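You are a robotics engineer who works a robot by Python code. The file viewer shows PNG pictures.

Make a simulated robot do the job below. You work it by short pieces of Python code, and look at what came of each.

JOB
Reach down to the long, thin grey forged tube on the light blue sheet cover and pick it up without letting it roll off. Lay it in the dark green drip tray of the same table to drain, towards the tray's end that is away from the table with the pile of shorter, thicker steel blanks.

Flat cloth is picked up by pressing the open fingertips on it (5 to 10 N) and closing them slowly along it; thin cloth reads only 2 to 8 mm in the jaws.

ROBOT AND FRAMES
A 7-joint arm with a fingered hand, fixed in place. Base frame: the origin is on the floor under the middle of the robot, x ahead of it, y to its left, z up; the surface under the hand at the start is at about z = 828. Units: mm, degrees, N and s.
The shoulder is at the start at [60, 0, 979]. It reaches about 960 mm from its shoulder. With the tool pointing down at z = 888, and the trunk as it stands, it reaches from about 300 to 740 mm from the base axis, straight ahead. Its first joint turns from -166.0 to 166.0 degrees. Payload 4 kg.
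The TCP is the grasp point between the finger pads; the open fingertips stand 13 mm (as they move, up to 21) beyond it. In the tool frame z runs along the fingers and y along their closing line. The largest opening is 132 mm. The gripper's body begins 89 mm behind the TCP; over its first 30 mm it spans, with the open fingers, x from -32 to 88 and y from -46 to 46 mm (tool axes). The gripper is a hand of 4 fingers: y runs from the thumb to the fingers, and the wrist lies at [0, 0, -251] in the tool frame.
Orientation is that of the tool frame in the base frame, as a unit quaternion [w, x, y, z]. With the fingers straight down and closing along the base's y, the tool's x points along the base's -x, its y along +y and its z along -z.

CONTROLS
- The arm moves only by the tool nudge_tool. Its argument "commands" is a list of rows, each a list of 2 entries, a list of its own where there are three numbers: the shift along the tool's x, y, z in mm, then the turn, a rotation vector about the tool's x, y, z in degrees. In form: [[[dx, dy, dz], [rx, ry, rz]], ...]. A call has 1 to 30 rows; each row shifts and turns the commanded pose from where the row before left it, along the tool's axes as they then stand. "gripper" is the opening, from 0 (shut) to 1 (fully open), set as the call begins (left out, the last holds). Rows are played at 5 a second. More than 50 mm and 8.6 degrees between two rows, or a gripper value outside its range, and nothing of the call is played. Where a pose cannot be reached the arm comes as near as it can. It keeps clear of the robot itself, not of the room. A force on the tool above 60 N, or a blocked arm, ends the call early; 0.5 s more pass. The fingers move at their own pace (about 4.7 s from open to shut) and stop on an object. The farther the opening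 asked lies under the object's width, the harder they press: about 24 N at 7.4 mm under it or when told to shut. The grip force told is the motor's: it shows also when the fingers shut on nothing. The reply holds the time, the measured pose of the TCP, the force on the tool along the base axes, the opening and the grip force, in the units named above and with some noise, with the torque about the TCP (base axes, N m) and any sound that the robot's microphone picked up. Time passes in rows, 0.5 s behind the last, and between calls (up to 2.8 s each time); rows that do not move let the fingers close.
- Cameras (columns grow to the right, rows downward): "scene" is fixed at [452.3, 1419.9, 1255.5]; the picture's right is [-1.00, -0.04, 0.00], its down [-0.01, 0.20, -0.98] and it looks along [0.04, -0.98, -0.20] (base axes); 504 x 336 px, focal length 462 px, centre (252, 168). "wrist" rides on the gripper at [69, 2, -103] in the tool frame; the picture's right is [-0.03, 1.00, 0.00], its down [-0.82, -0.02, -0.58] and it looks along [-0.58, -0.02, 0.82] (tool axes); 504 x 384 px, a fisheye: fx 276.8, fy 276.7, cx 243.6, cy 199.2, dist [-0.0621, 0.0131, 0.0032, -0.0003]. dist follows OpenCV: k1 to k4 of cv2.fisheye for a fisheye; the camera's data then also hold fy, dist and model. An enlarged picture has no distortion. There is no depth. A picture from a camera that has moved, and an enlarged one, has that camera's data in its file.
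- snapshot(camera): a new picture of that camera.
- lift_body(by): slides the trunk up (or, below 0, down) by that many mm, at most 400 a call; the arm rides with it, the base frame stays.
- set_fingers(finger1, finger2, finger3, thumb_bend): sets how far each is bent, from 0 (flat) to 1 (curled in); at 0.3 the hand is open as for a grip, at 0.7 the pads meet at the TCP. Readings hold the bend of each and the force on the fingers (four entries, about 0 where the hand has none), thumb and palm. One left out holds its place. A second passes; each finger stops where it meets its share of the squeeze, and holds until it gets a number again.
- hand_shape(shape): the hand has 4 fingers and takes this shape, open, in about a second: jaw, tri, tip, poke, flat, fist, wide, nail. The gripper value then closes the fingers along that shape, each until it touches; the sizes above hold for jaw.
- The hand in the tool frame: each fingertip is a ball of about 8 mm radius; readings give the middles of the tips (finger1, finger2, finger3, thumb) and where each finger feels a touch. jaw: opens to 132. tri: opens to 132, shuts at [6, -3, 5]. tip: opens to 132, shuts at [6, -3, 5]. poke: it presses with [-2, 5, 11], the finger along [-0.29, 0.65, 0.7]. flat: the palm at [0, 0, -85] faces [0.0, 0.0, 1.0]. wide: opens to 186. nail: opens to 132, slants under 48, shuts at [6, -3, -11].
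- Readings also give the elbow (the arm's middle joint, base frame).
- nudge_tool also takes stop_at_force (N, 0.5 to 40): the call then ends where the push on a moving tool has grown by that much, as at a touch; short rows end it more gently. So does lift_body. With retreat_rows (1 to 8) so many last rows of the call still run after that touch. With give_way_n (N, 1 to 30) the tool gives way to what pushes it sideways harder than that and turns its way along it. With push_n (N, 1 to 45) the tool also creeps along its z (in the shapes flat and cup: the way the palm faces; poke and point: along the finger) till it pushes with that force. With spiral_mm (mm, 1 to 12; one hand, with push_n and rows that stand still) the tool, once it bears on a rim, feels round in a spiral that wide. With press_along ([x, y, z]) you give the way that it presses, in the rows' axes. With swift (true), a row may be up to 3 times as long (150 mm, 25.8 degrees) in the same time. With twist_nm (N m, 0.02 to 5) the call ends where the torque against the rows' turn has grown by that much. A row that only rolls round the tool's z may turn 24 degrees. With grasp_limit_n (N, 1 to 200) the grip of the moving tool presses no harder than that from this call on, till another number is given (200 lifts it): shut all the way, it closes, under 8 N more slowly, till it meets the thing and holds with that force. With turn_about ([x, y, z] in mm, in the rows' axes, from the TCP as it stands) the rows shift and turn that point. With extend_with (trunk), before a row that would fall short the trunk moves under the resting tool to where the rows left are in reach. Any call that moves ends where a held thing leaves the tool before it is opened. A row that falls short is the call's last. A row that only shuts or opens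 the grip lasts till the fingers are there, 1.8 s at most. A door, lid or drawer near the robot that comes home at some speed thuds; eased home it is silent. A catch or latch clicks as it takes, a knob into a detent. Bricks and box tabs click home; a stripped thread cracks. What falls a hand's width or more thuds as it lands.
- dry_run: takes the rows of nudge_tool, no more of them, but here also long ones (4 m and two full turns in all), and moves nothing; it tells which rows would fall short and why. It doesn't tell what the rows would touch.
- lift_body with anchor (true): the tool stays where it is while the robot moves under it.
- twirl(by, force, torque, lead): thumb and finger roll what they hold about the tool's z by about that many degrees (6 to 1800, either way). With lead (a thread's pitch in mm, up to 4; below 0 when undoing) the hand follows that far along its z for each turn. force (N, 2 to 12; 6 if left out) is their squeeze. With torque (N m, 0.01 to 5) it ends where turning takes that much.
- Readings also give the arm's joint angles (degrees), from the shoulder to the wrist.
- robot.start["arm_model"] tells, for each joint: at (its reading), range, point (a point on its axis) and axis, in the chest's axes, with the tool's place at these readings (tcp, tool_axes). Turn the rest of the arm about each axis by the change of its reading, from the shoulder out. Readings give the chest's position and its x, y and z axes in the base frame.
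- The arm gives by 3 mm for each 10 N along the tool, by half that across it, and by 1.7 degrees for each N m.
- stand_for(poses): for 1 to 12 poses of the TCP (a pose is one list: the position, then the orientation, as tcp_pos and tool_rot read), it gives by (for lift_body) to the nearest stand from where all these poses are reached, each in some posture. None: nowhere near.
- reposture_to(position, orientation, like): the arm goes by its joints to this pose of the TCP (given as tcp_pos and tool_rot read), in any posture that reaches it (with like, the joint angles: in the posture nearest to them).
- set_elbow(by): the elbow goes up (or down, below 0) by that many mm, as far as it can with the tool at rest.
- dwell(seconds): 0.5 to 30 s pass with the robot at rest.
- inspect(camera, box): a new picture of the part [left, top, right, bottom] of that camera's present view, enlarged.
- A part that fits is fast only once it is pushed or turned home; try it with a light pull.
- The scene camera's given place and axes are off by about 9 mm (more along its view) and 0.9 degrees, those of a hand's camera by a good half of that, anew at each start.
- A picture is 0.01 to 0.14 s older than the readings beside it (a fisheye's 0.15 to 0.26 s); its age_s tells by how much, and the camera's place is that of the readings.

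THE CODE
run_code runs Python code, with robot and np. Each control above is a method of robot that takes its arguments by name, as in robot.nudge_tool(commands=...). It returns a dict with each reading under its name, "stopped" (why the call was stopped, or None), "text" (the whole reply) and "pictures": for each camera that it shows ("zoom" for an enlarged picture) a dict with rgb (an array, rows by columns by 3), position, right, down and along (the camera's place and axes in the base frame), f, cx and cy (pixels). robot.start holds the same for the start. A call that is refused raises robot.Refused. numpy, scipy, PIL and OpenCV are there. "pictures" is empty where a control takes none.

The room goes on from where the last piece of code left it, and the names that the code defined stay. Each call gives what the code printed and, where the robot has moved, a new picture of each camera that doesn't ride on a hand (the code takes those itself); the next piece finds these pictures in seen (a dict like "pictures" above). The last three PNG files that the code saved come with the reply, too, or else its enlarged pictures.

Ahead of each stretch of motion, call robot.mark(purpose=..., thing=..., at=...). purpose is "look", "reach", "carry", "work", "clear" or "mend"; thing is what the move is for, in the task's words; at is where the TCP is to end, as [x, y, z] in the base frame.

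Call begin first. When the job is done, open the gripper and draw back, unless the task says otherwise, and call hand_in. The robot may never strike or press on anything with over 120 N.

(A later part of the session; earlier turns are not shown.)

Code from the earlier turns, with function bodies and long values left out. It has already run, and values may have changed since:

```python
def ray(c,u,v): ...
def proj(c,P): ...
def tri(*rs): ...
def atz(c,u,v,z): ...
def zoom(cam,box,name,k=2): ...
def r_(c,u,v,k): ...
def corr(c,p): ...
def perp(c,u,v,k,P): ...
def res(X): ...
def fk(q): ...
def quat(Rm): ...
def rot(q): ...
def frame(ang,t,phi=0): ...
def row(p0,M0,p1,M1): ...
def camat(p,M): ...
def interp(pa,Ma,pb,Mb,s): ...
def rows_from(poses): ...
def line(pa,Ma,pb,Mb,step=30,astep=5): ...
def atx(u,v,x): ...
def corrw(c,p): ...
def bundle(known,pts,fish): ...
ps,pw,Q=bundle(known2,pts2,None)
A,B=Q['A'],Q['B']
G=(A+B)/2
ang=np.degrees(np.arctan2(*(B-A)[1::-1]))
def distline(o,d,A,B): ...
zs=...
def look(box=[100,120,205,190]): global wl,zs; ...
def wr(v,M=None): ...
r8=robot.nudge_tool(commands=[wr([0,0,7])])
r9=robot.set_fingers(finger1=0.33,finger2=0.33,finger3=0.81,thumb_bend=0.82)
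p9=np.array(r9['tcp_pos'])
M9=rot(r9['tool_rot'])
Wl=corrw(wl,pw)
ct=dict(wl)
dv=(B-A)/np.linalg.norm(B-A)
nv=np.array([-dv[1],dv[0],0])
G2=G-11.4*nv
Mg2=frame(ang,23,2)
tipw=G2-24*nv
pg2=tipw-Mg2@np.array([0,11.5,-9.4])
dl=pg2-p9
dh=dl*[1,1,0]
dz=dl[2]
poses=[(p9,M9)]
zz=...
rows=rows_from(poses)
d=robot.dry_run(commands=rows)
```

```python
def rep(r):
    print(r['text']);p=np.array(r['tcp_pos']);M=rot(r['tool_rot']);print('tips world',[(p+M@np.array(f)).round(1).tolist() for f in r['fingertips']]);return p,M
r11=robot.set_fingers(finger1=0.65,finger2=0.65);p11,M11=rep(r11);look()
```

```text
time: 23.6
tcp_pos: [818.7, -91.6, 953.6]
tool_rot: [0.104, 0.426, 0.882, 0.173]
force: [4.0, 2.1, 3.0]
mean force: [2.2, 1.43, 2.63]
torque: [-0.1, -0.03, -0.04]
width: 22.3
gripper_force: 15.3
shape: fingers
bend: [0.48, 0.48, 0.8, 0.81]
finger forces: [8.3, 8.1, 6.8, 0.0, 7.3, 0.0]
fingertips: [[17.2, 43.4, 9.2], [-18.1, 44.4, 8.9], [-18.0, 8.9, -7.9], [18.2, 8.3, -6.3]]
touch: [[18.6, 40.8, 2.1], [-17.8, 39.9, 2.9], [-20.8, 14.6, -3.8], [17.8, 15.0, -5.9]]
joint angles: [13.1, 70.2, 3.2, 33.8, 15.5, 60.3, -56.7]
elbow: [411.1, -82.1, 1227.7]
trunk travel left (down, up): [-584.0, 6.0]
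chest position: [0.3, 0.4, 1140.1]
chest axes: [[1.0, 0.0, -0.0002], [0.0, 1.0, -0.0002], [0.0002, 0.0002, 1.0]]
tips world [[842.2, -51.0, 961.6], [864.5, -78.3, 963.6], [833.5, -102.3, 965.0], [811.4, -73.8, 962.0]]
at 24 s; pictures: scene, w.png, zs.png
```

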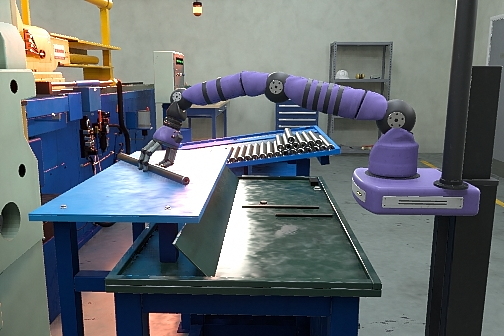

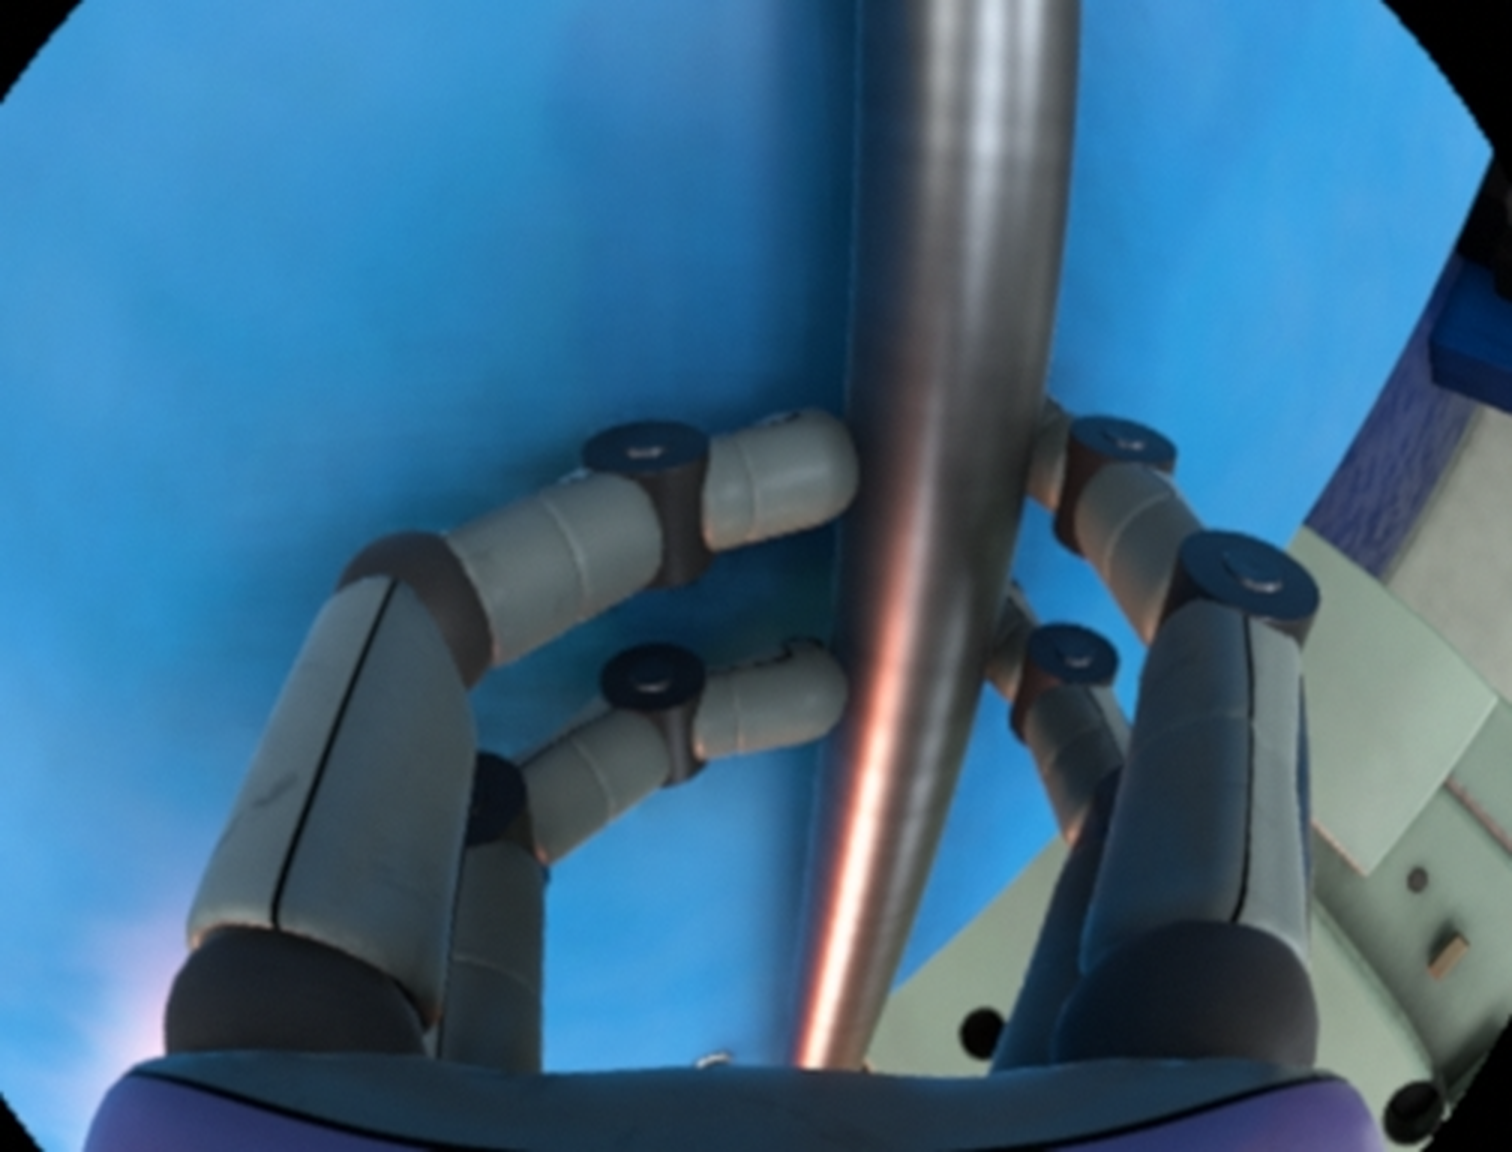

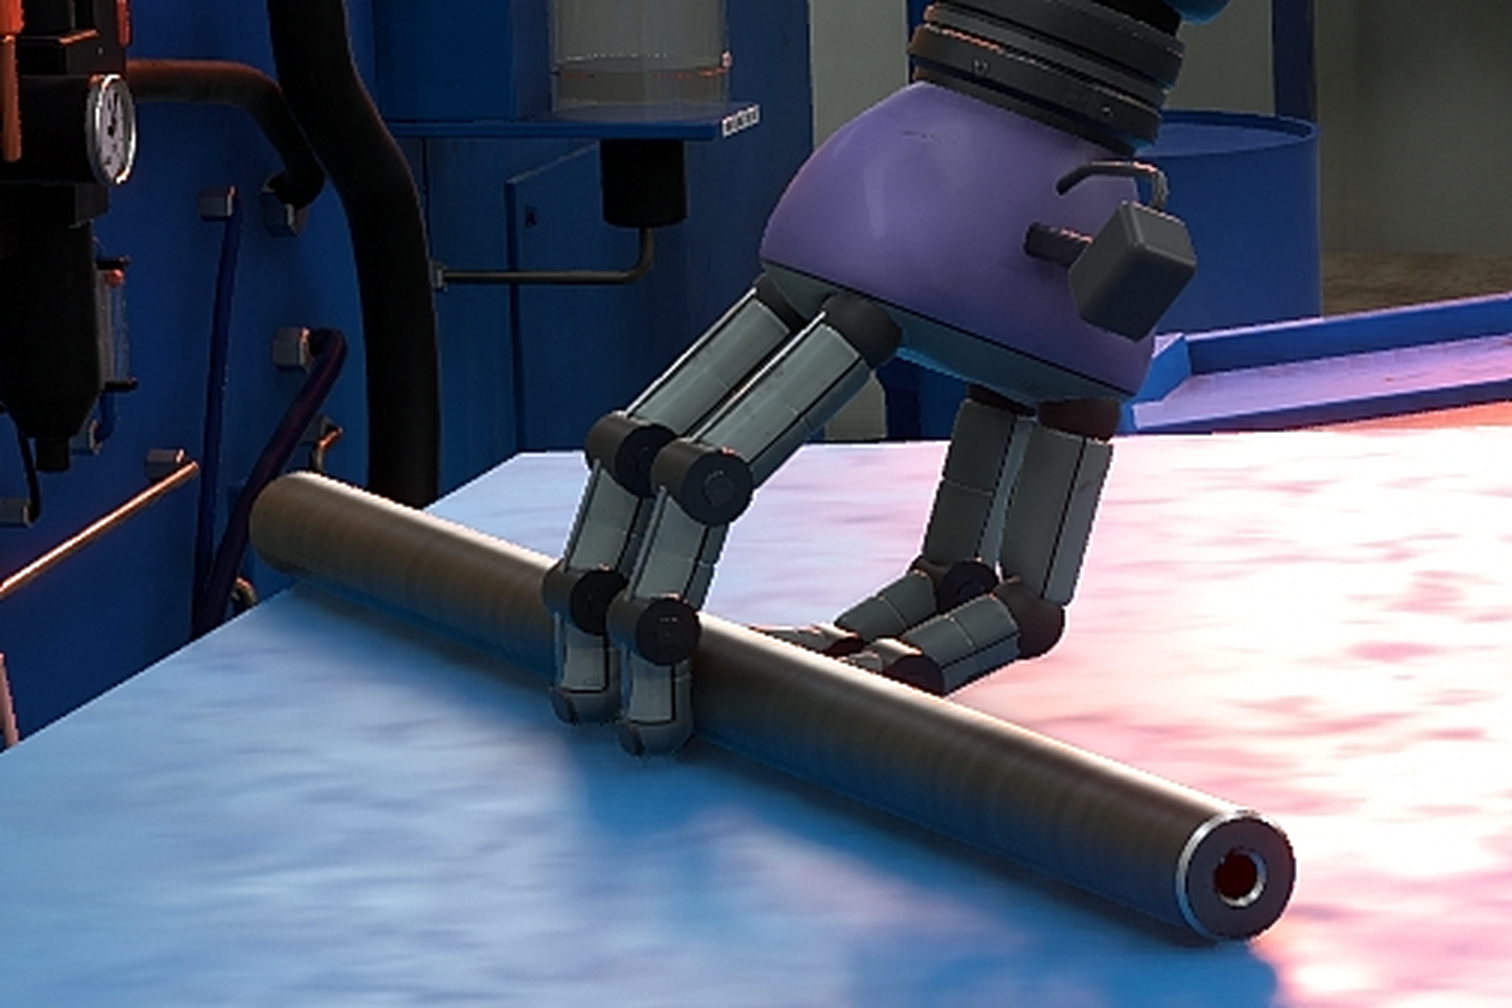

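```python
robot.mark(purpose='carry',thing='long thin grey forged tube',at=[375,215,842])
Mg=Mg2
r12=robot.nudge_tool(commands=[wr([0,0,0.5])]*2+[wr([0,0,1.5])]*5);p12,M12=rep(r12);look()
```

```text
time: 25.4
tcp_pos: [818.2, -92.9, 957.6]
tool_rot: [0.1, 0.427, 0.883, 0.169]
force: [4.0, 1.6, -6.2]
torque: [-0.16, 0.06, -0.06]
width: 22.6
gripper_force: 13.7
shape: fingers
bend: [0.48, 0.48, 0.8, 0.78]
finger forces: [7.5, 7.4, 5.8, 0.0, 6.9, 0.0]
fingertips: [[17.6, 43.0, 8.6], [-18.5, 43.2, 8.6], [-17.9, 7.6, -6.6], [17.1, 7.8, -6.1]]
touch: [[17.8, 40.2, 2.7], [-17.9, 38.8, 4.8], [-20.3, 14.2, -3.7], [17.7, 13.6, -5.0]]
joint angles: [13.0, 70.1, 3.1, 33.4, 15.2, 61.1, -56.3]
elbow: [410.9, -79.9, 1229.5]
joints allow a turn about the tool's z of: [240.0, -120.0]
trunk travel left (down, up): [-584.0, 6.0]
chest position: [0.9, 0.2, 1138.9]
chest axes: [[1.0, 0.0, -0.0011], [0.0, 1.0, -0.0001], [0.0011, 0.0001, 1.0]]
tips world [[841.1, -52.3, 965.6], [863.4, -80.6, 966.8], [832.6, -104.0, 967.2], [811.3, -76.2, 965.7]]
at 25 s; pictures: scene, w.png, zs.png
```

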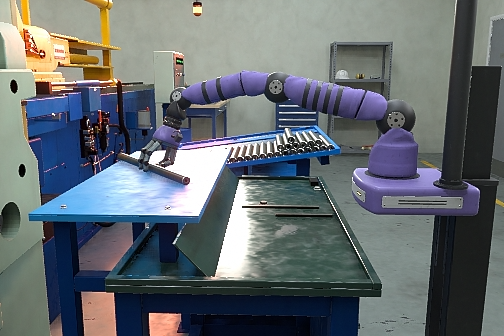

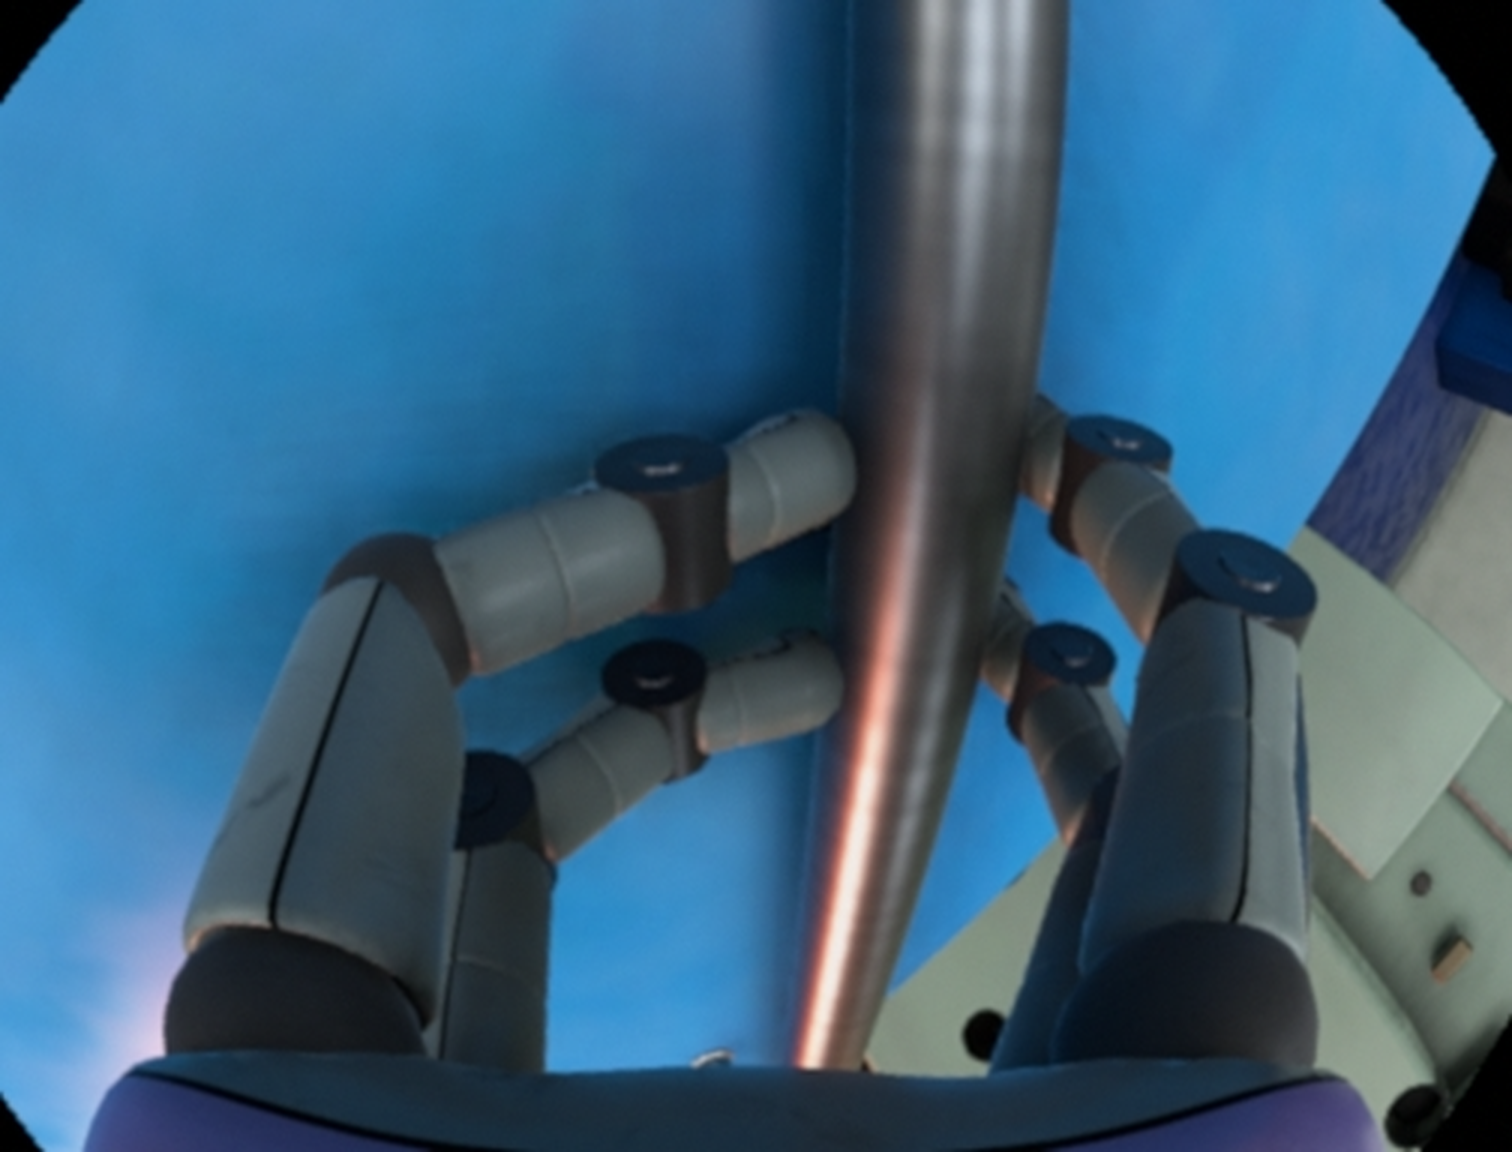

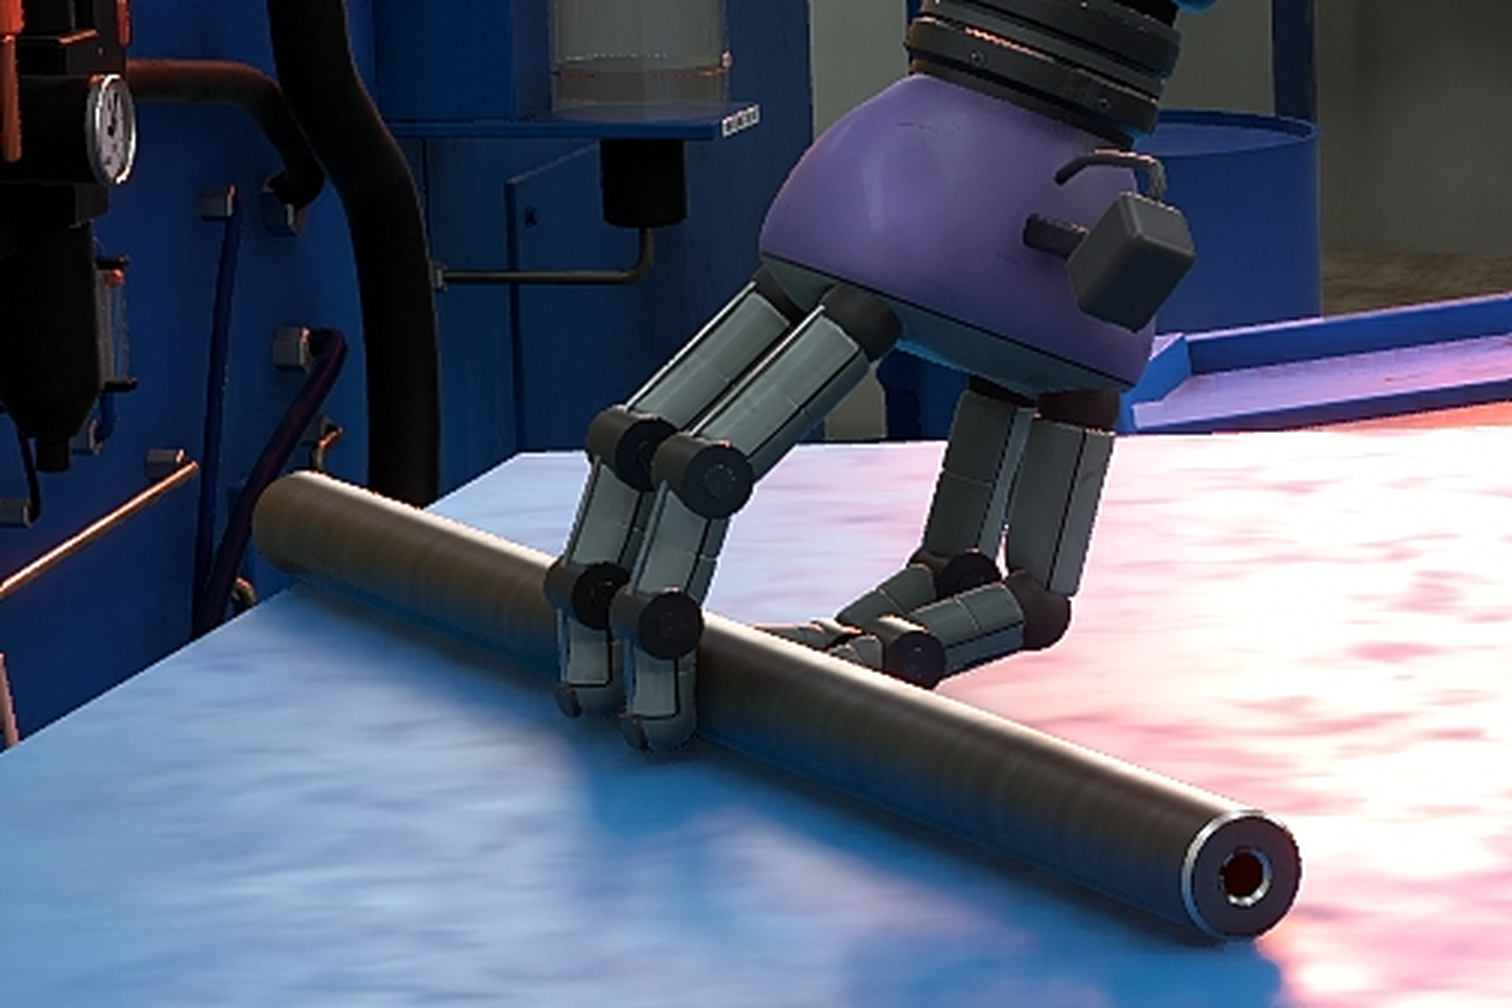

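```python
D=-130*dv-16*nv+np.array([0,0,-1.5])
robot.mark(purpose='mend',thing='long thin grey forged tube',at=[float(x) for x in (p12+D).round()])
wts=np.array([2,4,7,10,12,13,13,13,13,13,12,9,6,3.]);wts/=wts.sum()
rows=[wr(D*k) for k in wts]
print(robot.dry_run(commands=rows)['text'])
r13=robot.nudge_tool(commands=rows);p13,M13=rep(r13);look([115,125,235,205])
```

```text
every row is in reach
fingertips at the last pose, as now bent (base frame): [[746.0, 40.0, 969.0], [768.0, 11.0, 970.0], [738.0, -12.0, 971.0], [716.0, 16.0, 969.0]]
time: 28.7
tcp_pos: [723.1, -3.4, 956.5]
tool_rot: [0.104, 0.428, 0.882, 0.17]
force: [2.3, -0.9, -5.9]
torque: [-0.15, 0.08, -0.07]
width: 22.5
gripper_force: 14.8
shape: fingers
bend: [0.48, 0.48, 0.79, 0.77]
finger forces: [7.4, 7.4, 6.6, 0.0, 8.5, 0.0]
fingertips: [[18.1, 42.3, 8.7], [-18.5, 43.2, 8.6], [-17.9, 7.6, -6.6], [17.1, 7.8, -6.1]]
touch: [[18.3, 39.1, 2.5], [-18.0, 38.8, 4.1], [-20.0, 12.8, -2.4], [18.3, 12.8, -5.3]]
joint angles: [9.0, 47.8, 5.7, 79.7, 17.1, 35.6, -56.4]
elbow: [357.1, -43.1, 1362.1]
joints allow a turn about the tool's z of: [260.0, -160.0]
trunk travel left (down, up): [-584.0, 6.0]
chest position: [0.8, -0.1, 1139.0]
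chest axes: [[1.0, 0.0, -0.001], [0.0, 1.0, 0.0002], [0.001, -0.0002, 1.0]]
tips world [[745.3, 37.1, 964.2], [768.3, 8.7, 966.1], [737.4, -14.5, 966.2], [716.2, 13.3, 964.5]]
at 29 s; pictures: scene, w.png, zs.png
```

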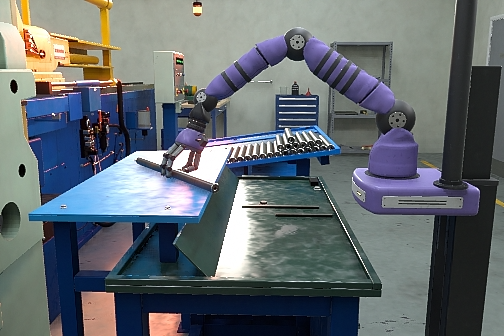

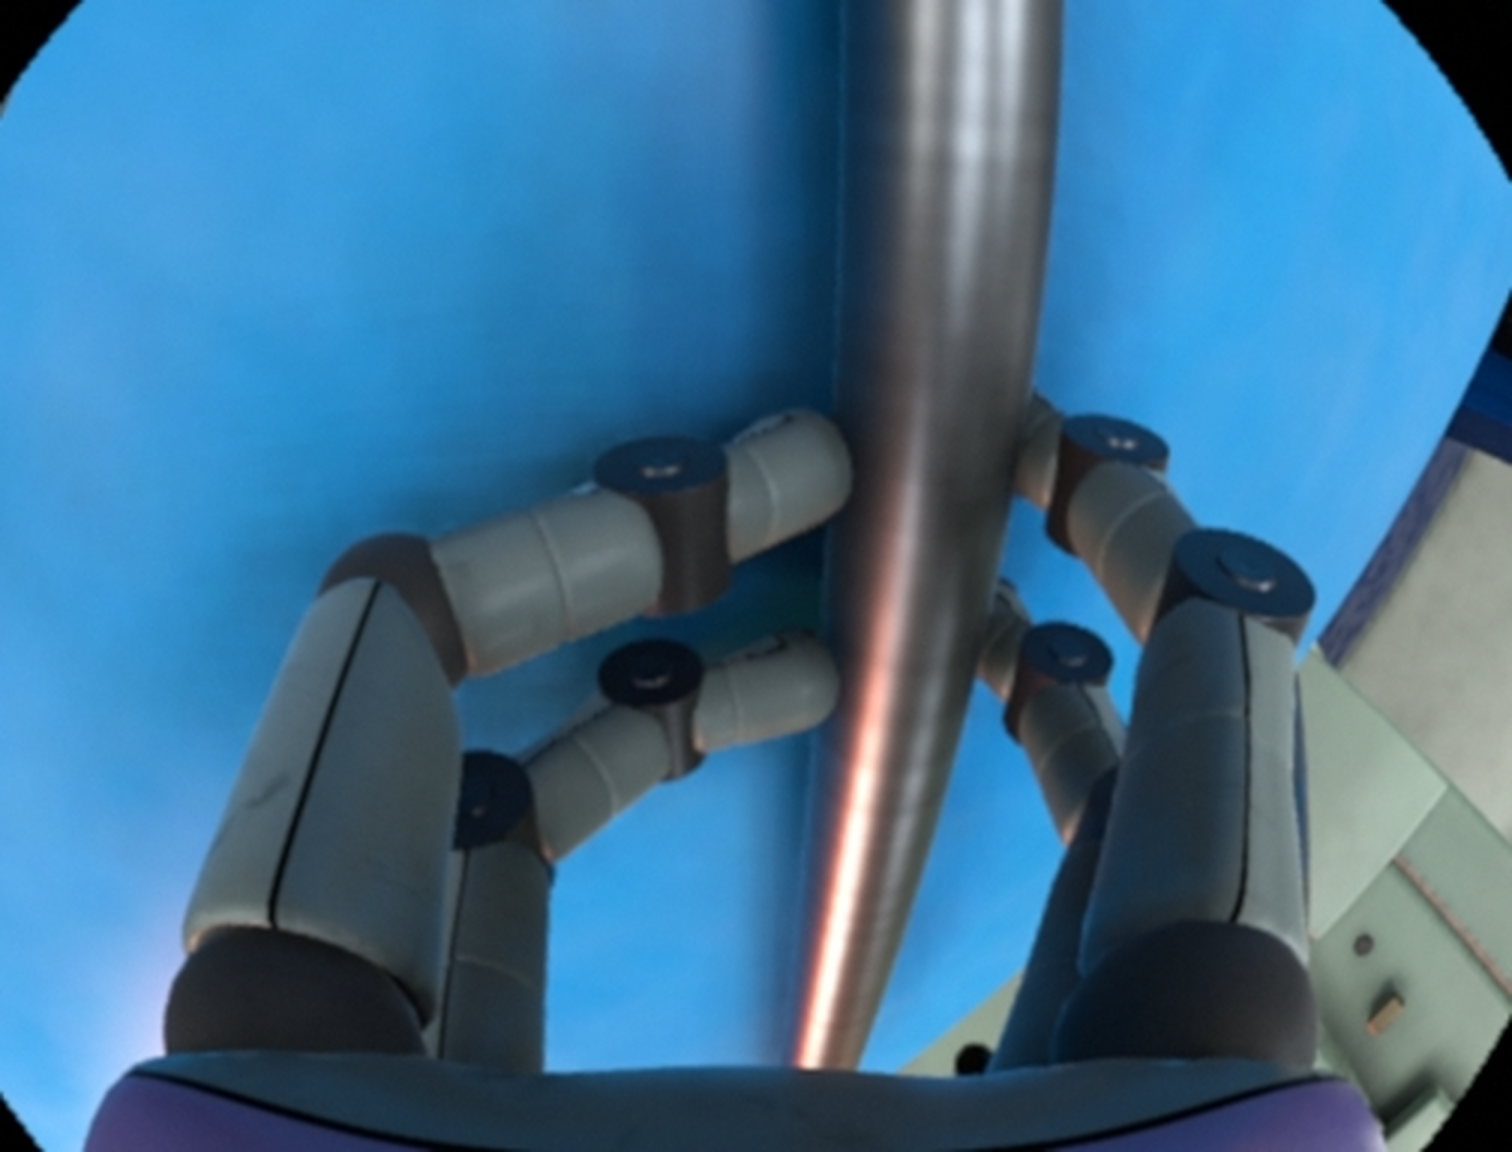

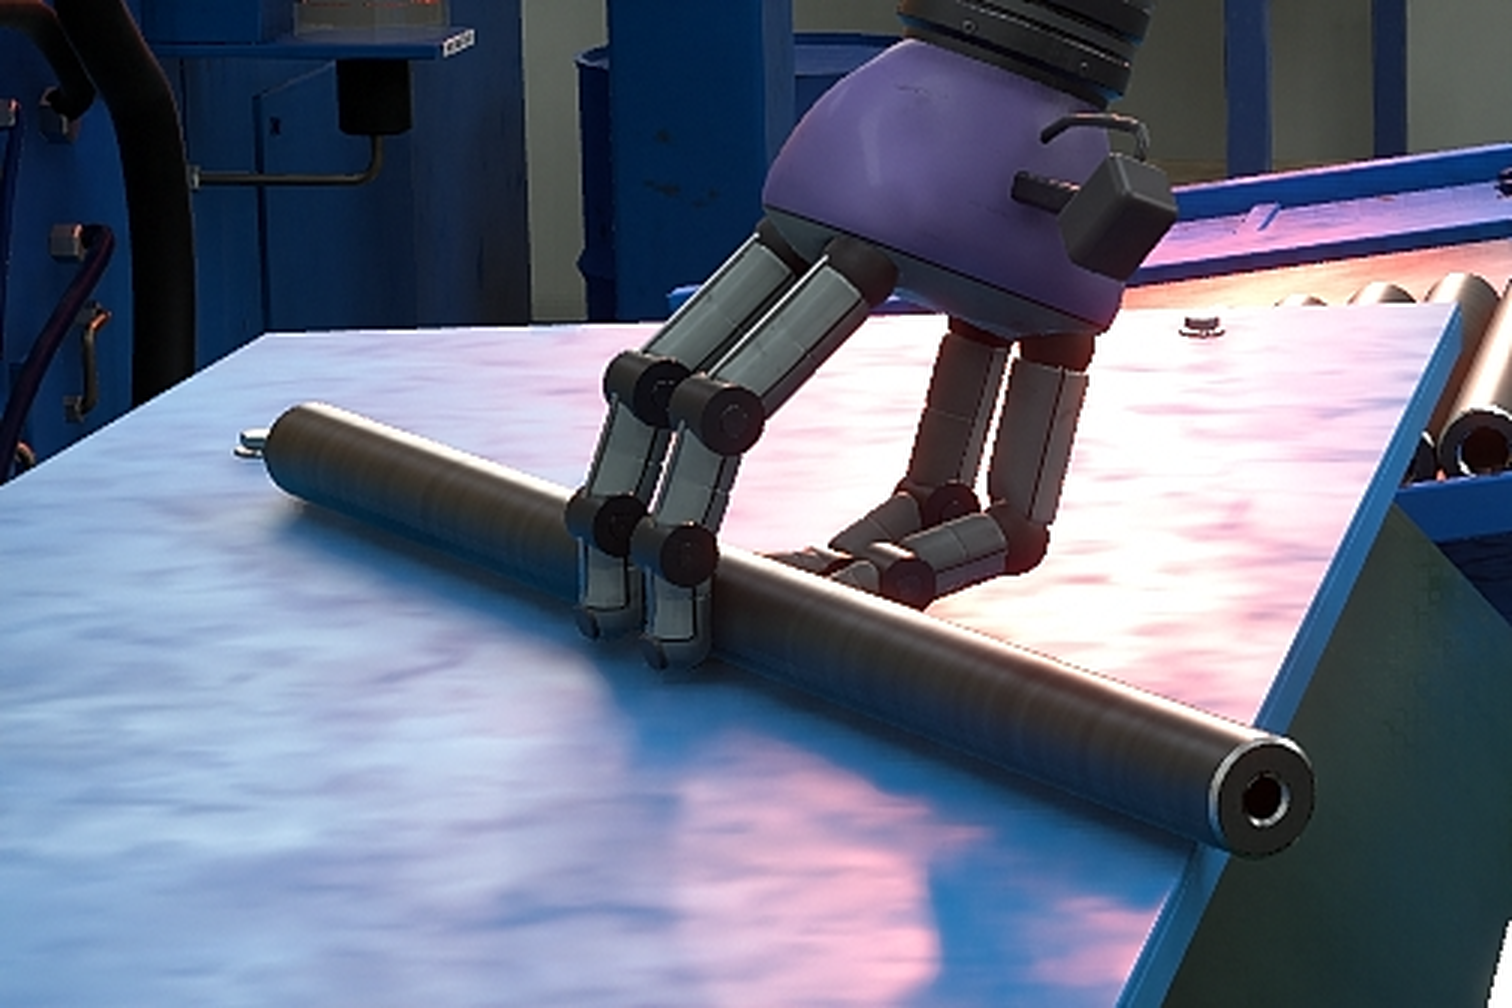

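```python
Cs=corr(zs,ps)
a=atz(Cs,1261/3,795/3,970.1);b=atz(Cs,309/3,448/3,970.6);print(a,b,(a+b)/2,np.linalg.norm(a-b),np.degrees(np.arctan2(*(b-a)[1::-1])))
G3=p13+M13@np.array([0,25,-1]);print(G3,((a+b)/2-G3)@dv)
base=G3.copy();base[2]=955
poses=[(p13+[-0.5,0,3],Mg2)]
for t,ph_,c_,h_ in[(16,1.4,-23.5,13),(8.5,0.7,-22,21),(2.5,0.2,-18,27),(0,0,-14,30)]:
    poses.append((base+c_*nv+[0,0,h_],frame(ang,t,ph_)))
rows=rows_from(poses);Mv=frame(ang,0,0)
print(np.linalg.norm(base+[0,0,271]-[60,0,1140]))
d=robot.dry_run(commands=rows+[row(*poses[-1],base+[0,0,17],Mv)]);print(d['text'])
if 'every row is in reach' in d['text']:
    robot.mark(purpose='mend',thing='long thin grey forged tube',at=[float(x) for x in (base+[0,0,18]).round()])
    r14=robot.nudge_tool(commands=rows,gripper=0.62);p14,M14=rep(r14);cmd=poses[-1];look([115,125,235,205])
```

```text
[587.6 208.6 970.1] [ 898.  -186.5  970.6] [742.8   11.05 970.35] 502.44643495600604 -51.845975796959536
[740.74728264  10.79384827 967.13522857] 1.0769123859703398
686.2429380190231
every row is in reach
fingertips at the last pose, as now bent (base frame): [[763.0, 53.0, 964.0], [786.0, 26.0, 964.0], [759.0, 4.0, 980.0], [736.0, 32.0, 979.0]]
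time: 29.9
tcp_pos: [729.6, 4.5, 986.0]
tool_rot: [0.001, 0.434, 0.901, 0.0]
force: [-0.1, -0.6, -0.4]
torque: [0.01, -0.02, 0.02]
width: 90.7
gripper_force: 0.0
shape: jaw
bend: [0.31, 0.31, 0.49, 0.5]
finger forces: [0.0, 0.0, 0.0, 0.1, 0.0, 0.0]
fingertips: [[18.4, 70.8, 6.8], [-17.9, 72.5, 6.2], [-18.3, -43.8, 6.3], [18.5, -42.3, 5.2]]
joint angles: [-2.6, 60.8, -6.1, 44.4, 5.3, 74.9, -40.3]
elbow: [401.9, 10.3, 1288.3]
joints allow a turn about the tool's z of: [230.0, -140.0]
trunk travel left (down, up): [-584.0, 6.0]
chest position: [-0.3, 0.5, 1139.1]
chest axes: [[1.0, 0.0, -0.0001], [0.0, 1.0, -0.0002], [0.0001, 0.0002, 1.0]]
tips world [[773.5, 63.0, 979.2], [797.5, 35.7, 979.9], [706.8, -37.1, 979.7], [685.0, -7.4, 980.7]]
at 31 s; pictures: scene, w.png, zs.png
```

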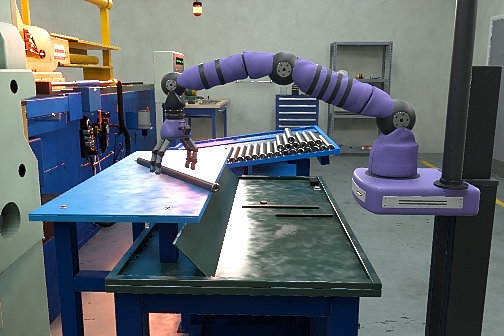

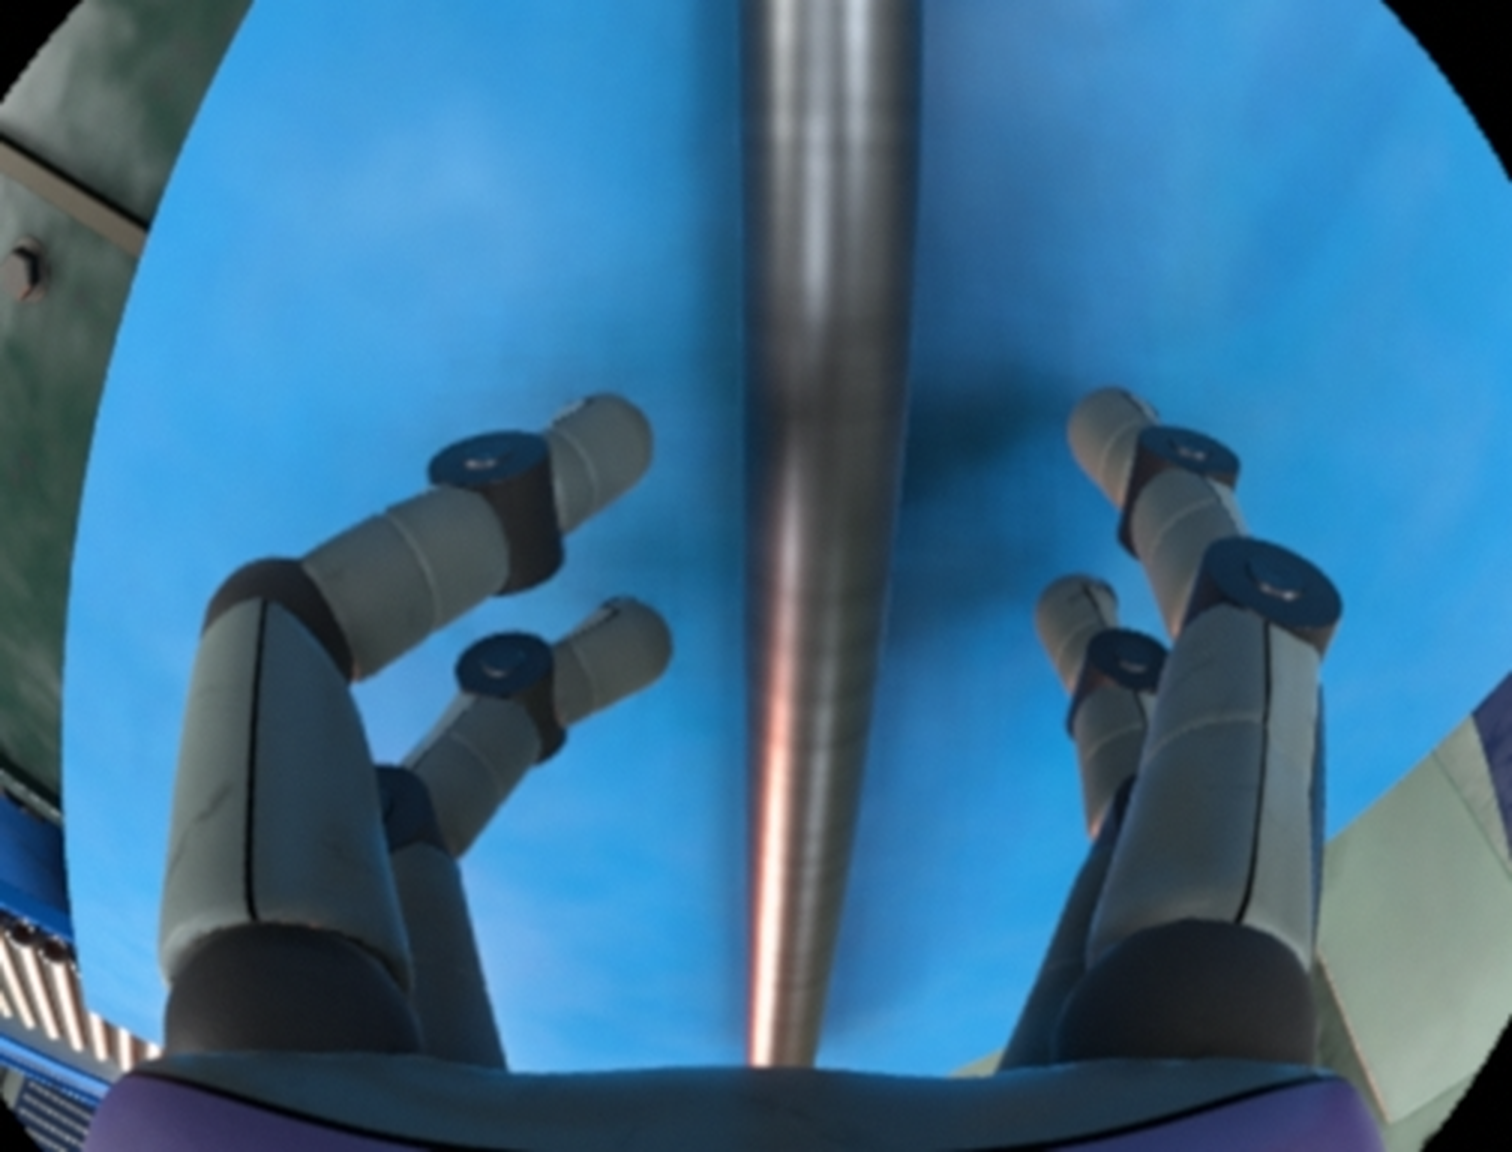

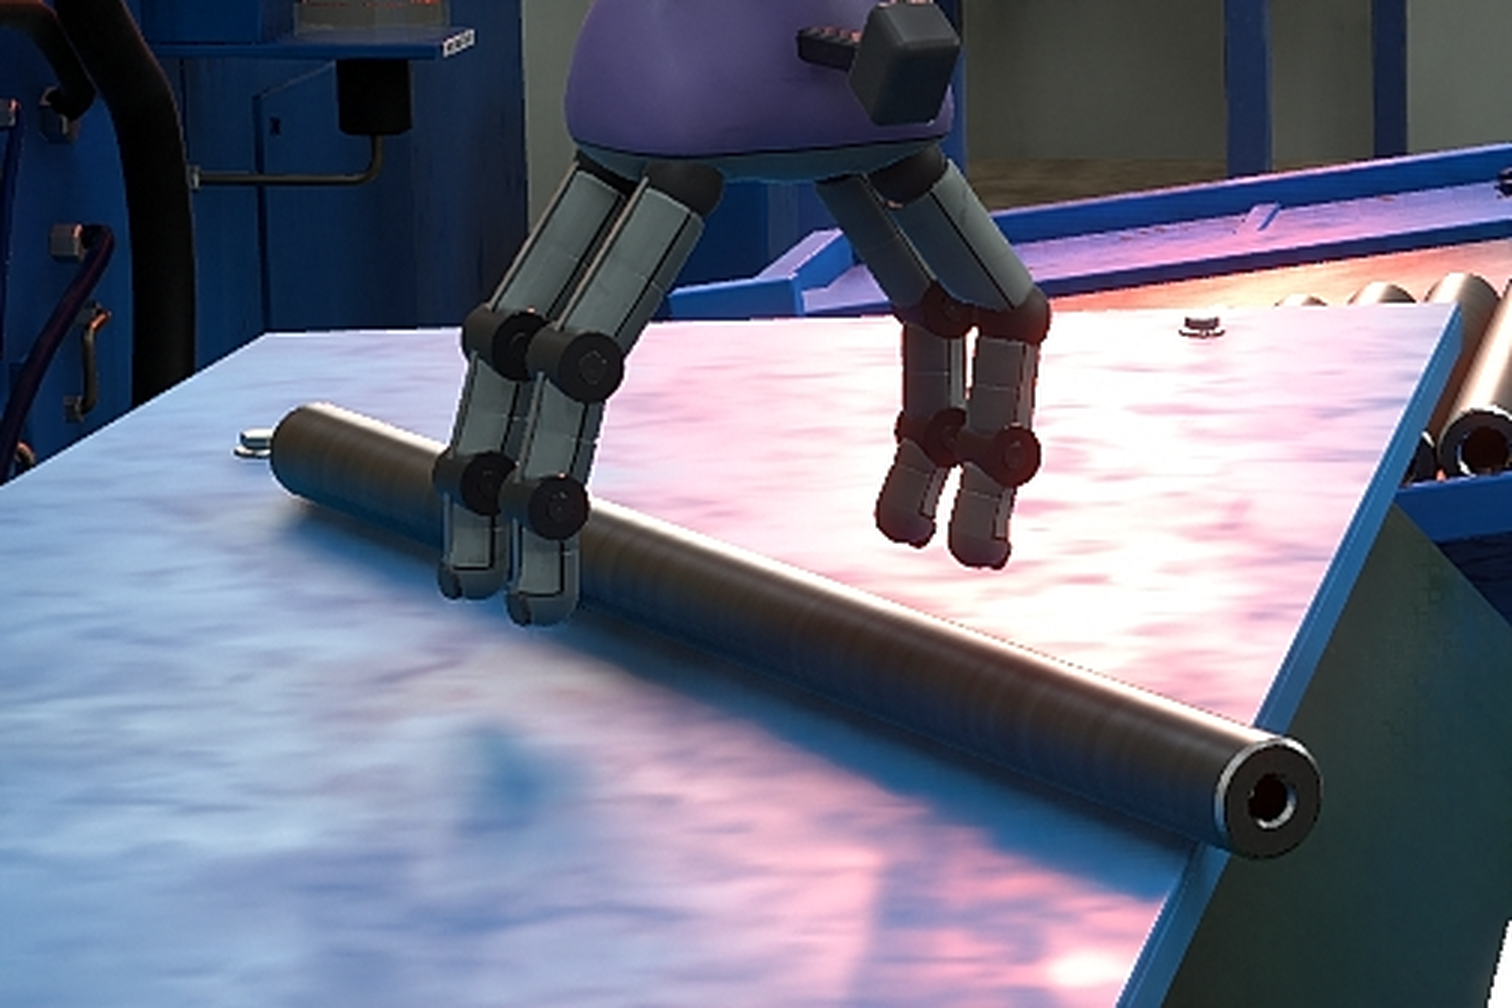

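```python
wl=robot.snapshot(camera='wrist')['pictures']['wrist'];Wl=corrw(wl,pw)
offs=[]
for u,v in[((742+922)/2,50),((745+911)/2,350),((748+858)/2,780),((749+817)/2,1050)]:
    P=atz(Wl,u/3,v/3,969);print(P,(P-G3)@dv,(P-G3)@nv);offs.append((P-G3)@nv)
off=float(np.clip(np.mean(offs[:3]),-3,1))
base2=base+off*nv+1.0*dv
poses=[cmd]+[(base2+c_*nv+[0,0,h_],Mv) for c_,h_ in[(-8,29.5),(-4,28.5),(-1,27.5),(0,26.5),(0,25.5),(0,24.5),(0,23.5),(0,22.6),(0,21.8),(0,21),(0,20.2),(0,19.4),(0,18.6),(0,17.8),(0,17),(0,16.2),(0,15.4)]]
robot.mark(purpose='reach',thing='long thin grey forged tube',at=[float(x) for x in (base2+[0,0,18]).round()])
r15=robot.nudge_tool(commands=rows_from(poses),gripper=0.28,stop_at_force=2.0);p15,M15=rep(r15);look([115,125,235,205])
```

```text
[695.7  72.2 969. ] -76.10028185006767 2.9517289693368225
[725.6  34.2 969. ] -27.747949790414413 2.708944791390493
[784.9 -42.5 969. ] 69.19350129570128 1.3963752443929958
[ 881.7 -164.2  969. ] 224.6962252104363 1.4339400830192417
time: 35.7
tcp_pos: [743.3, 11.7, 971.0]
tool_rot: [0.002, 0.434, 0.901, 0.001]
force: [-0.7, 0.0, 0.3]
torque: [-0.01, 0.01, -0.02]
width: 36.2
gripper_force: 0.0
shape: jaw
bend: [0.59, 0.59, 0.59, 0.59]
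finger forces: [0.0, 0.1, 0.0, 0.1, 0.1, 0.0]
fingertips: [[18.8, 27.8, 5.0], [-18.5, 26.4, 5.2], [-18.7, -26.4, 5.9], [18.0, -27.4, 5.9]]
joint angles: [-2.9, 65.5, -5.9, 37.3, 5.4, 77.2, -39.2]
elbow: [413.2, 13.8, 1260.3]
joints allow a turn about the tool's z of: [220.0, -140.0]
trunk travel left (down, up): [-584.0, 6.0]
chest position: [-0.1, 0.3, 1139.1]
chest axes: [[1.0, 0.0, -0.0003], [0.0, 1.0, 0.0], [0.0003, 0.0, 1.0]]
tips world [[753.3, 43.7, 966.0], [775.5, 13.7, 965.9], [734.3, -19.4, 965.1], [710.7, 8.7, 965.0]]
at 36 s; pictures: scene, w.png, zs.png
```

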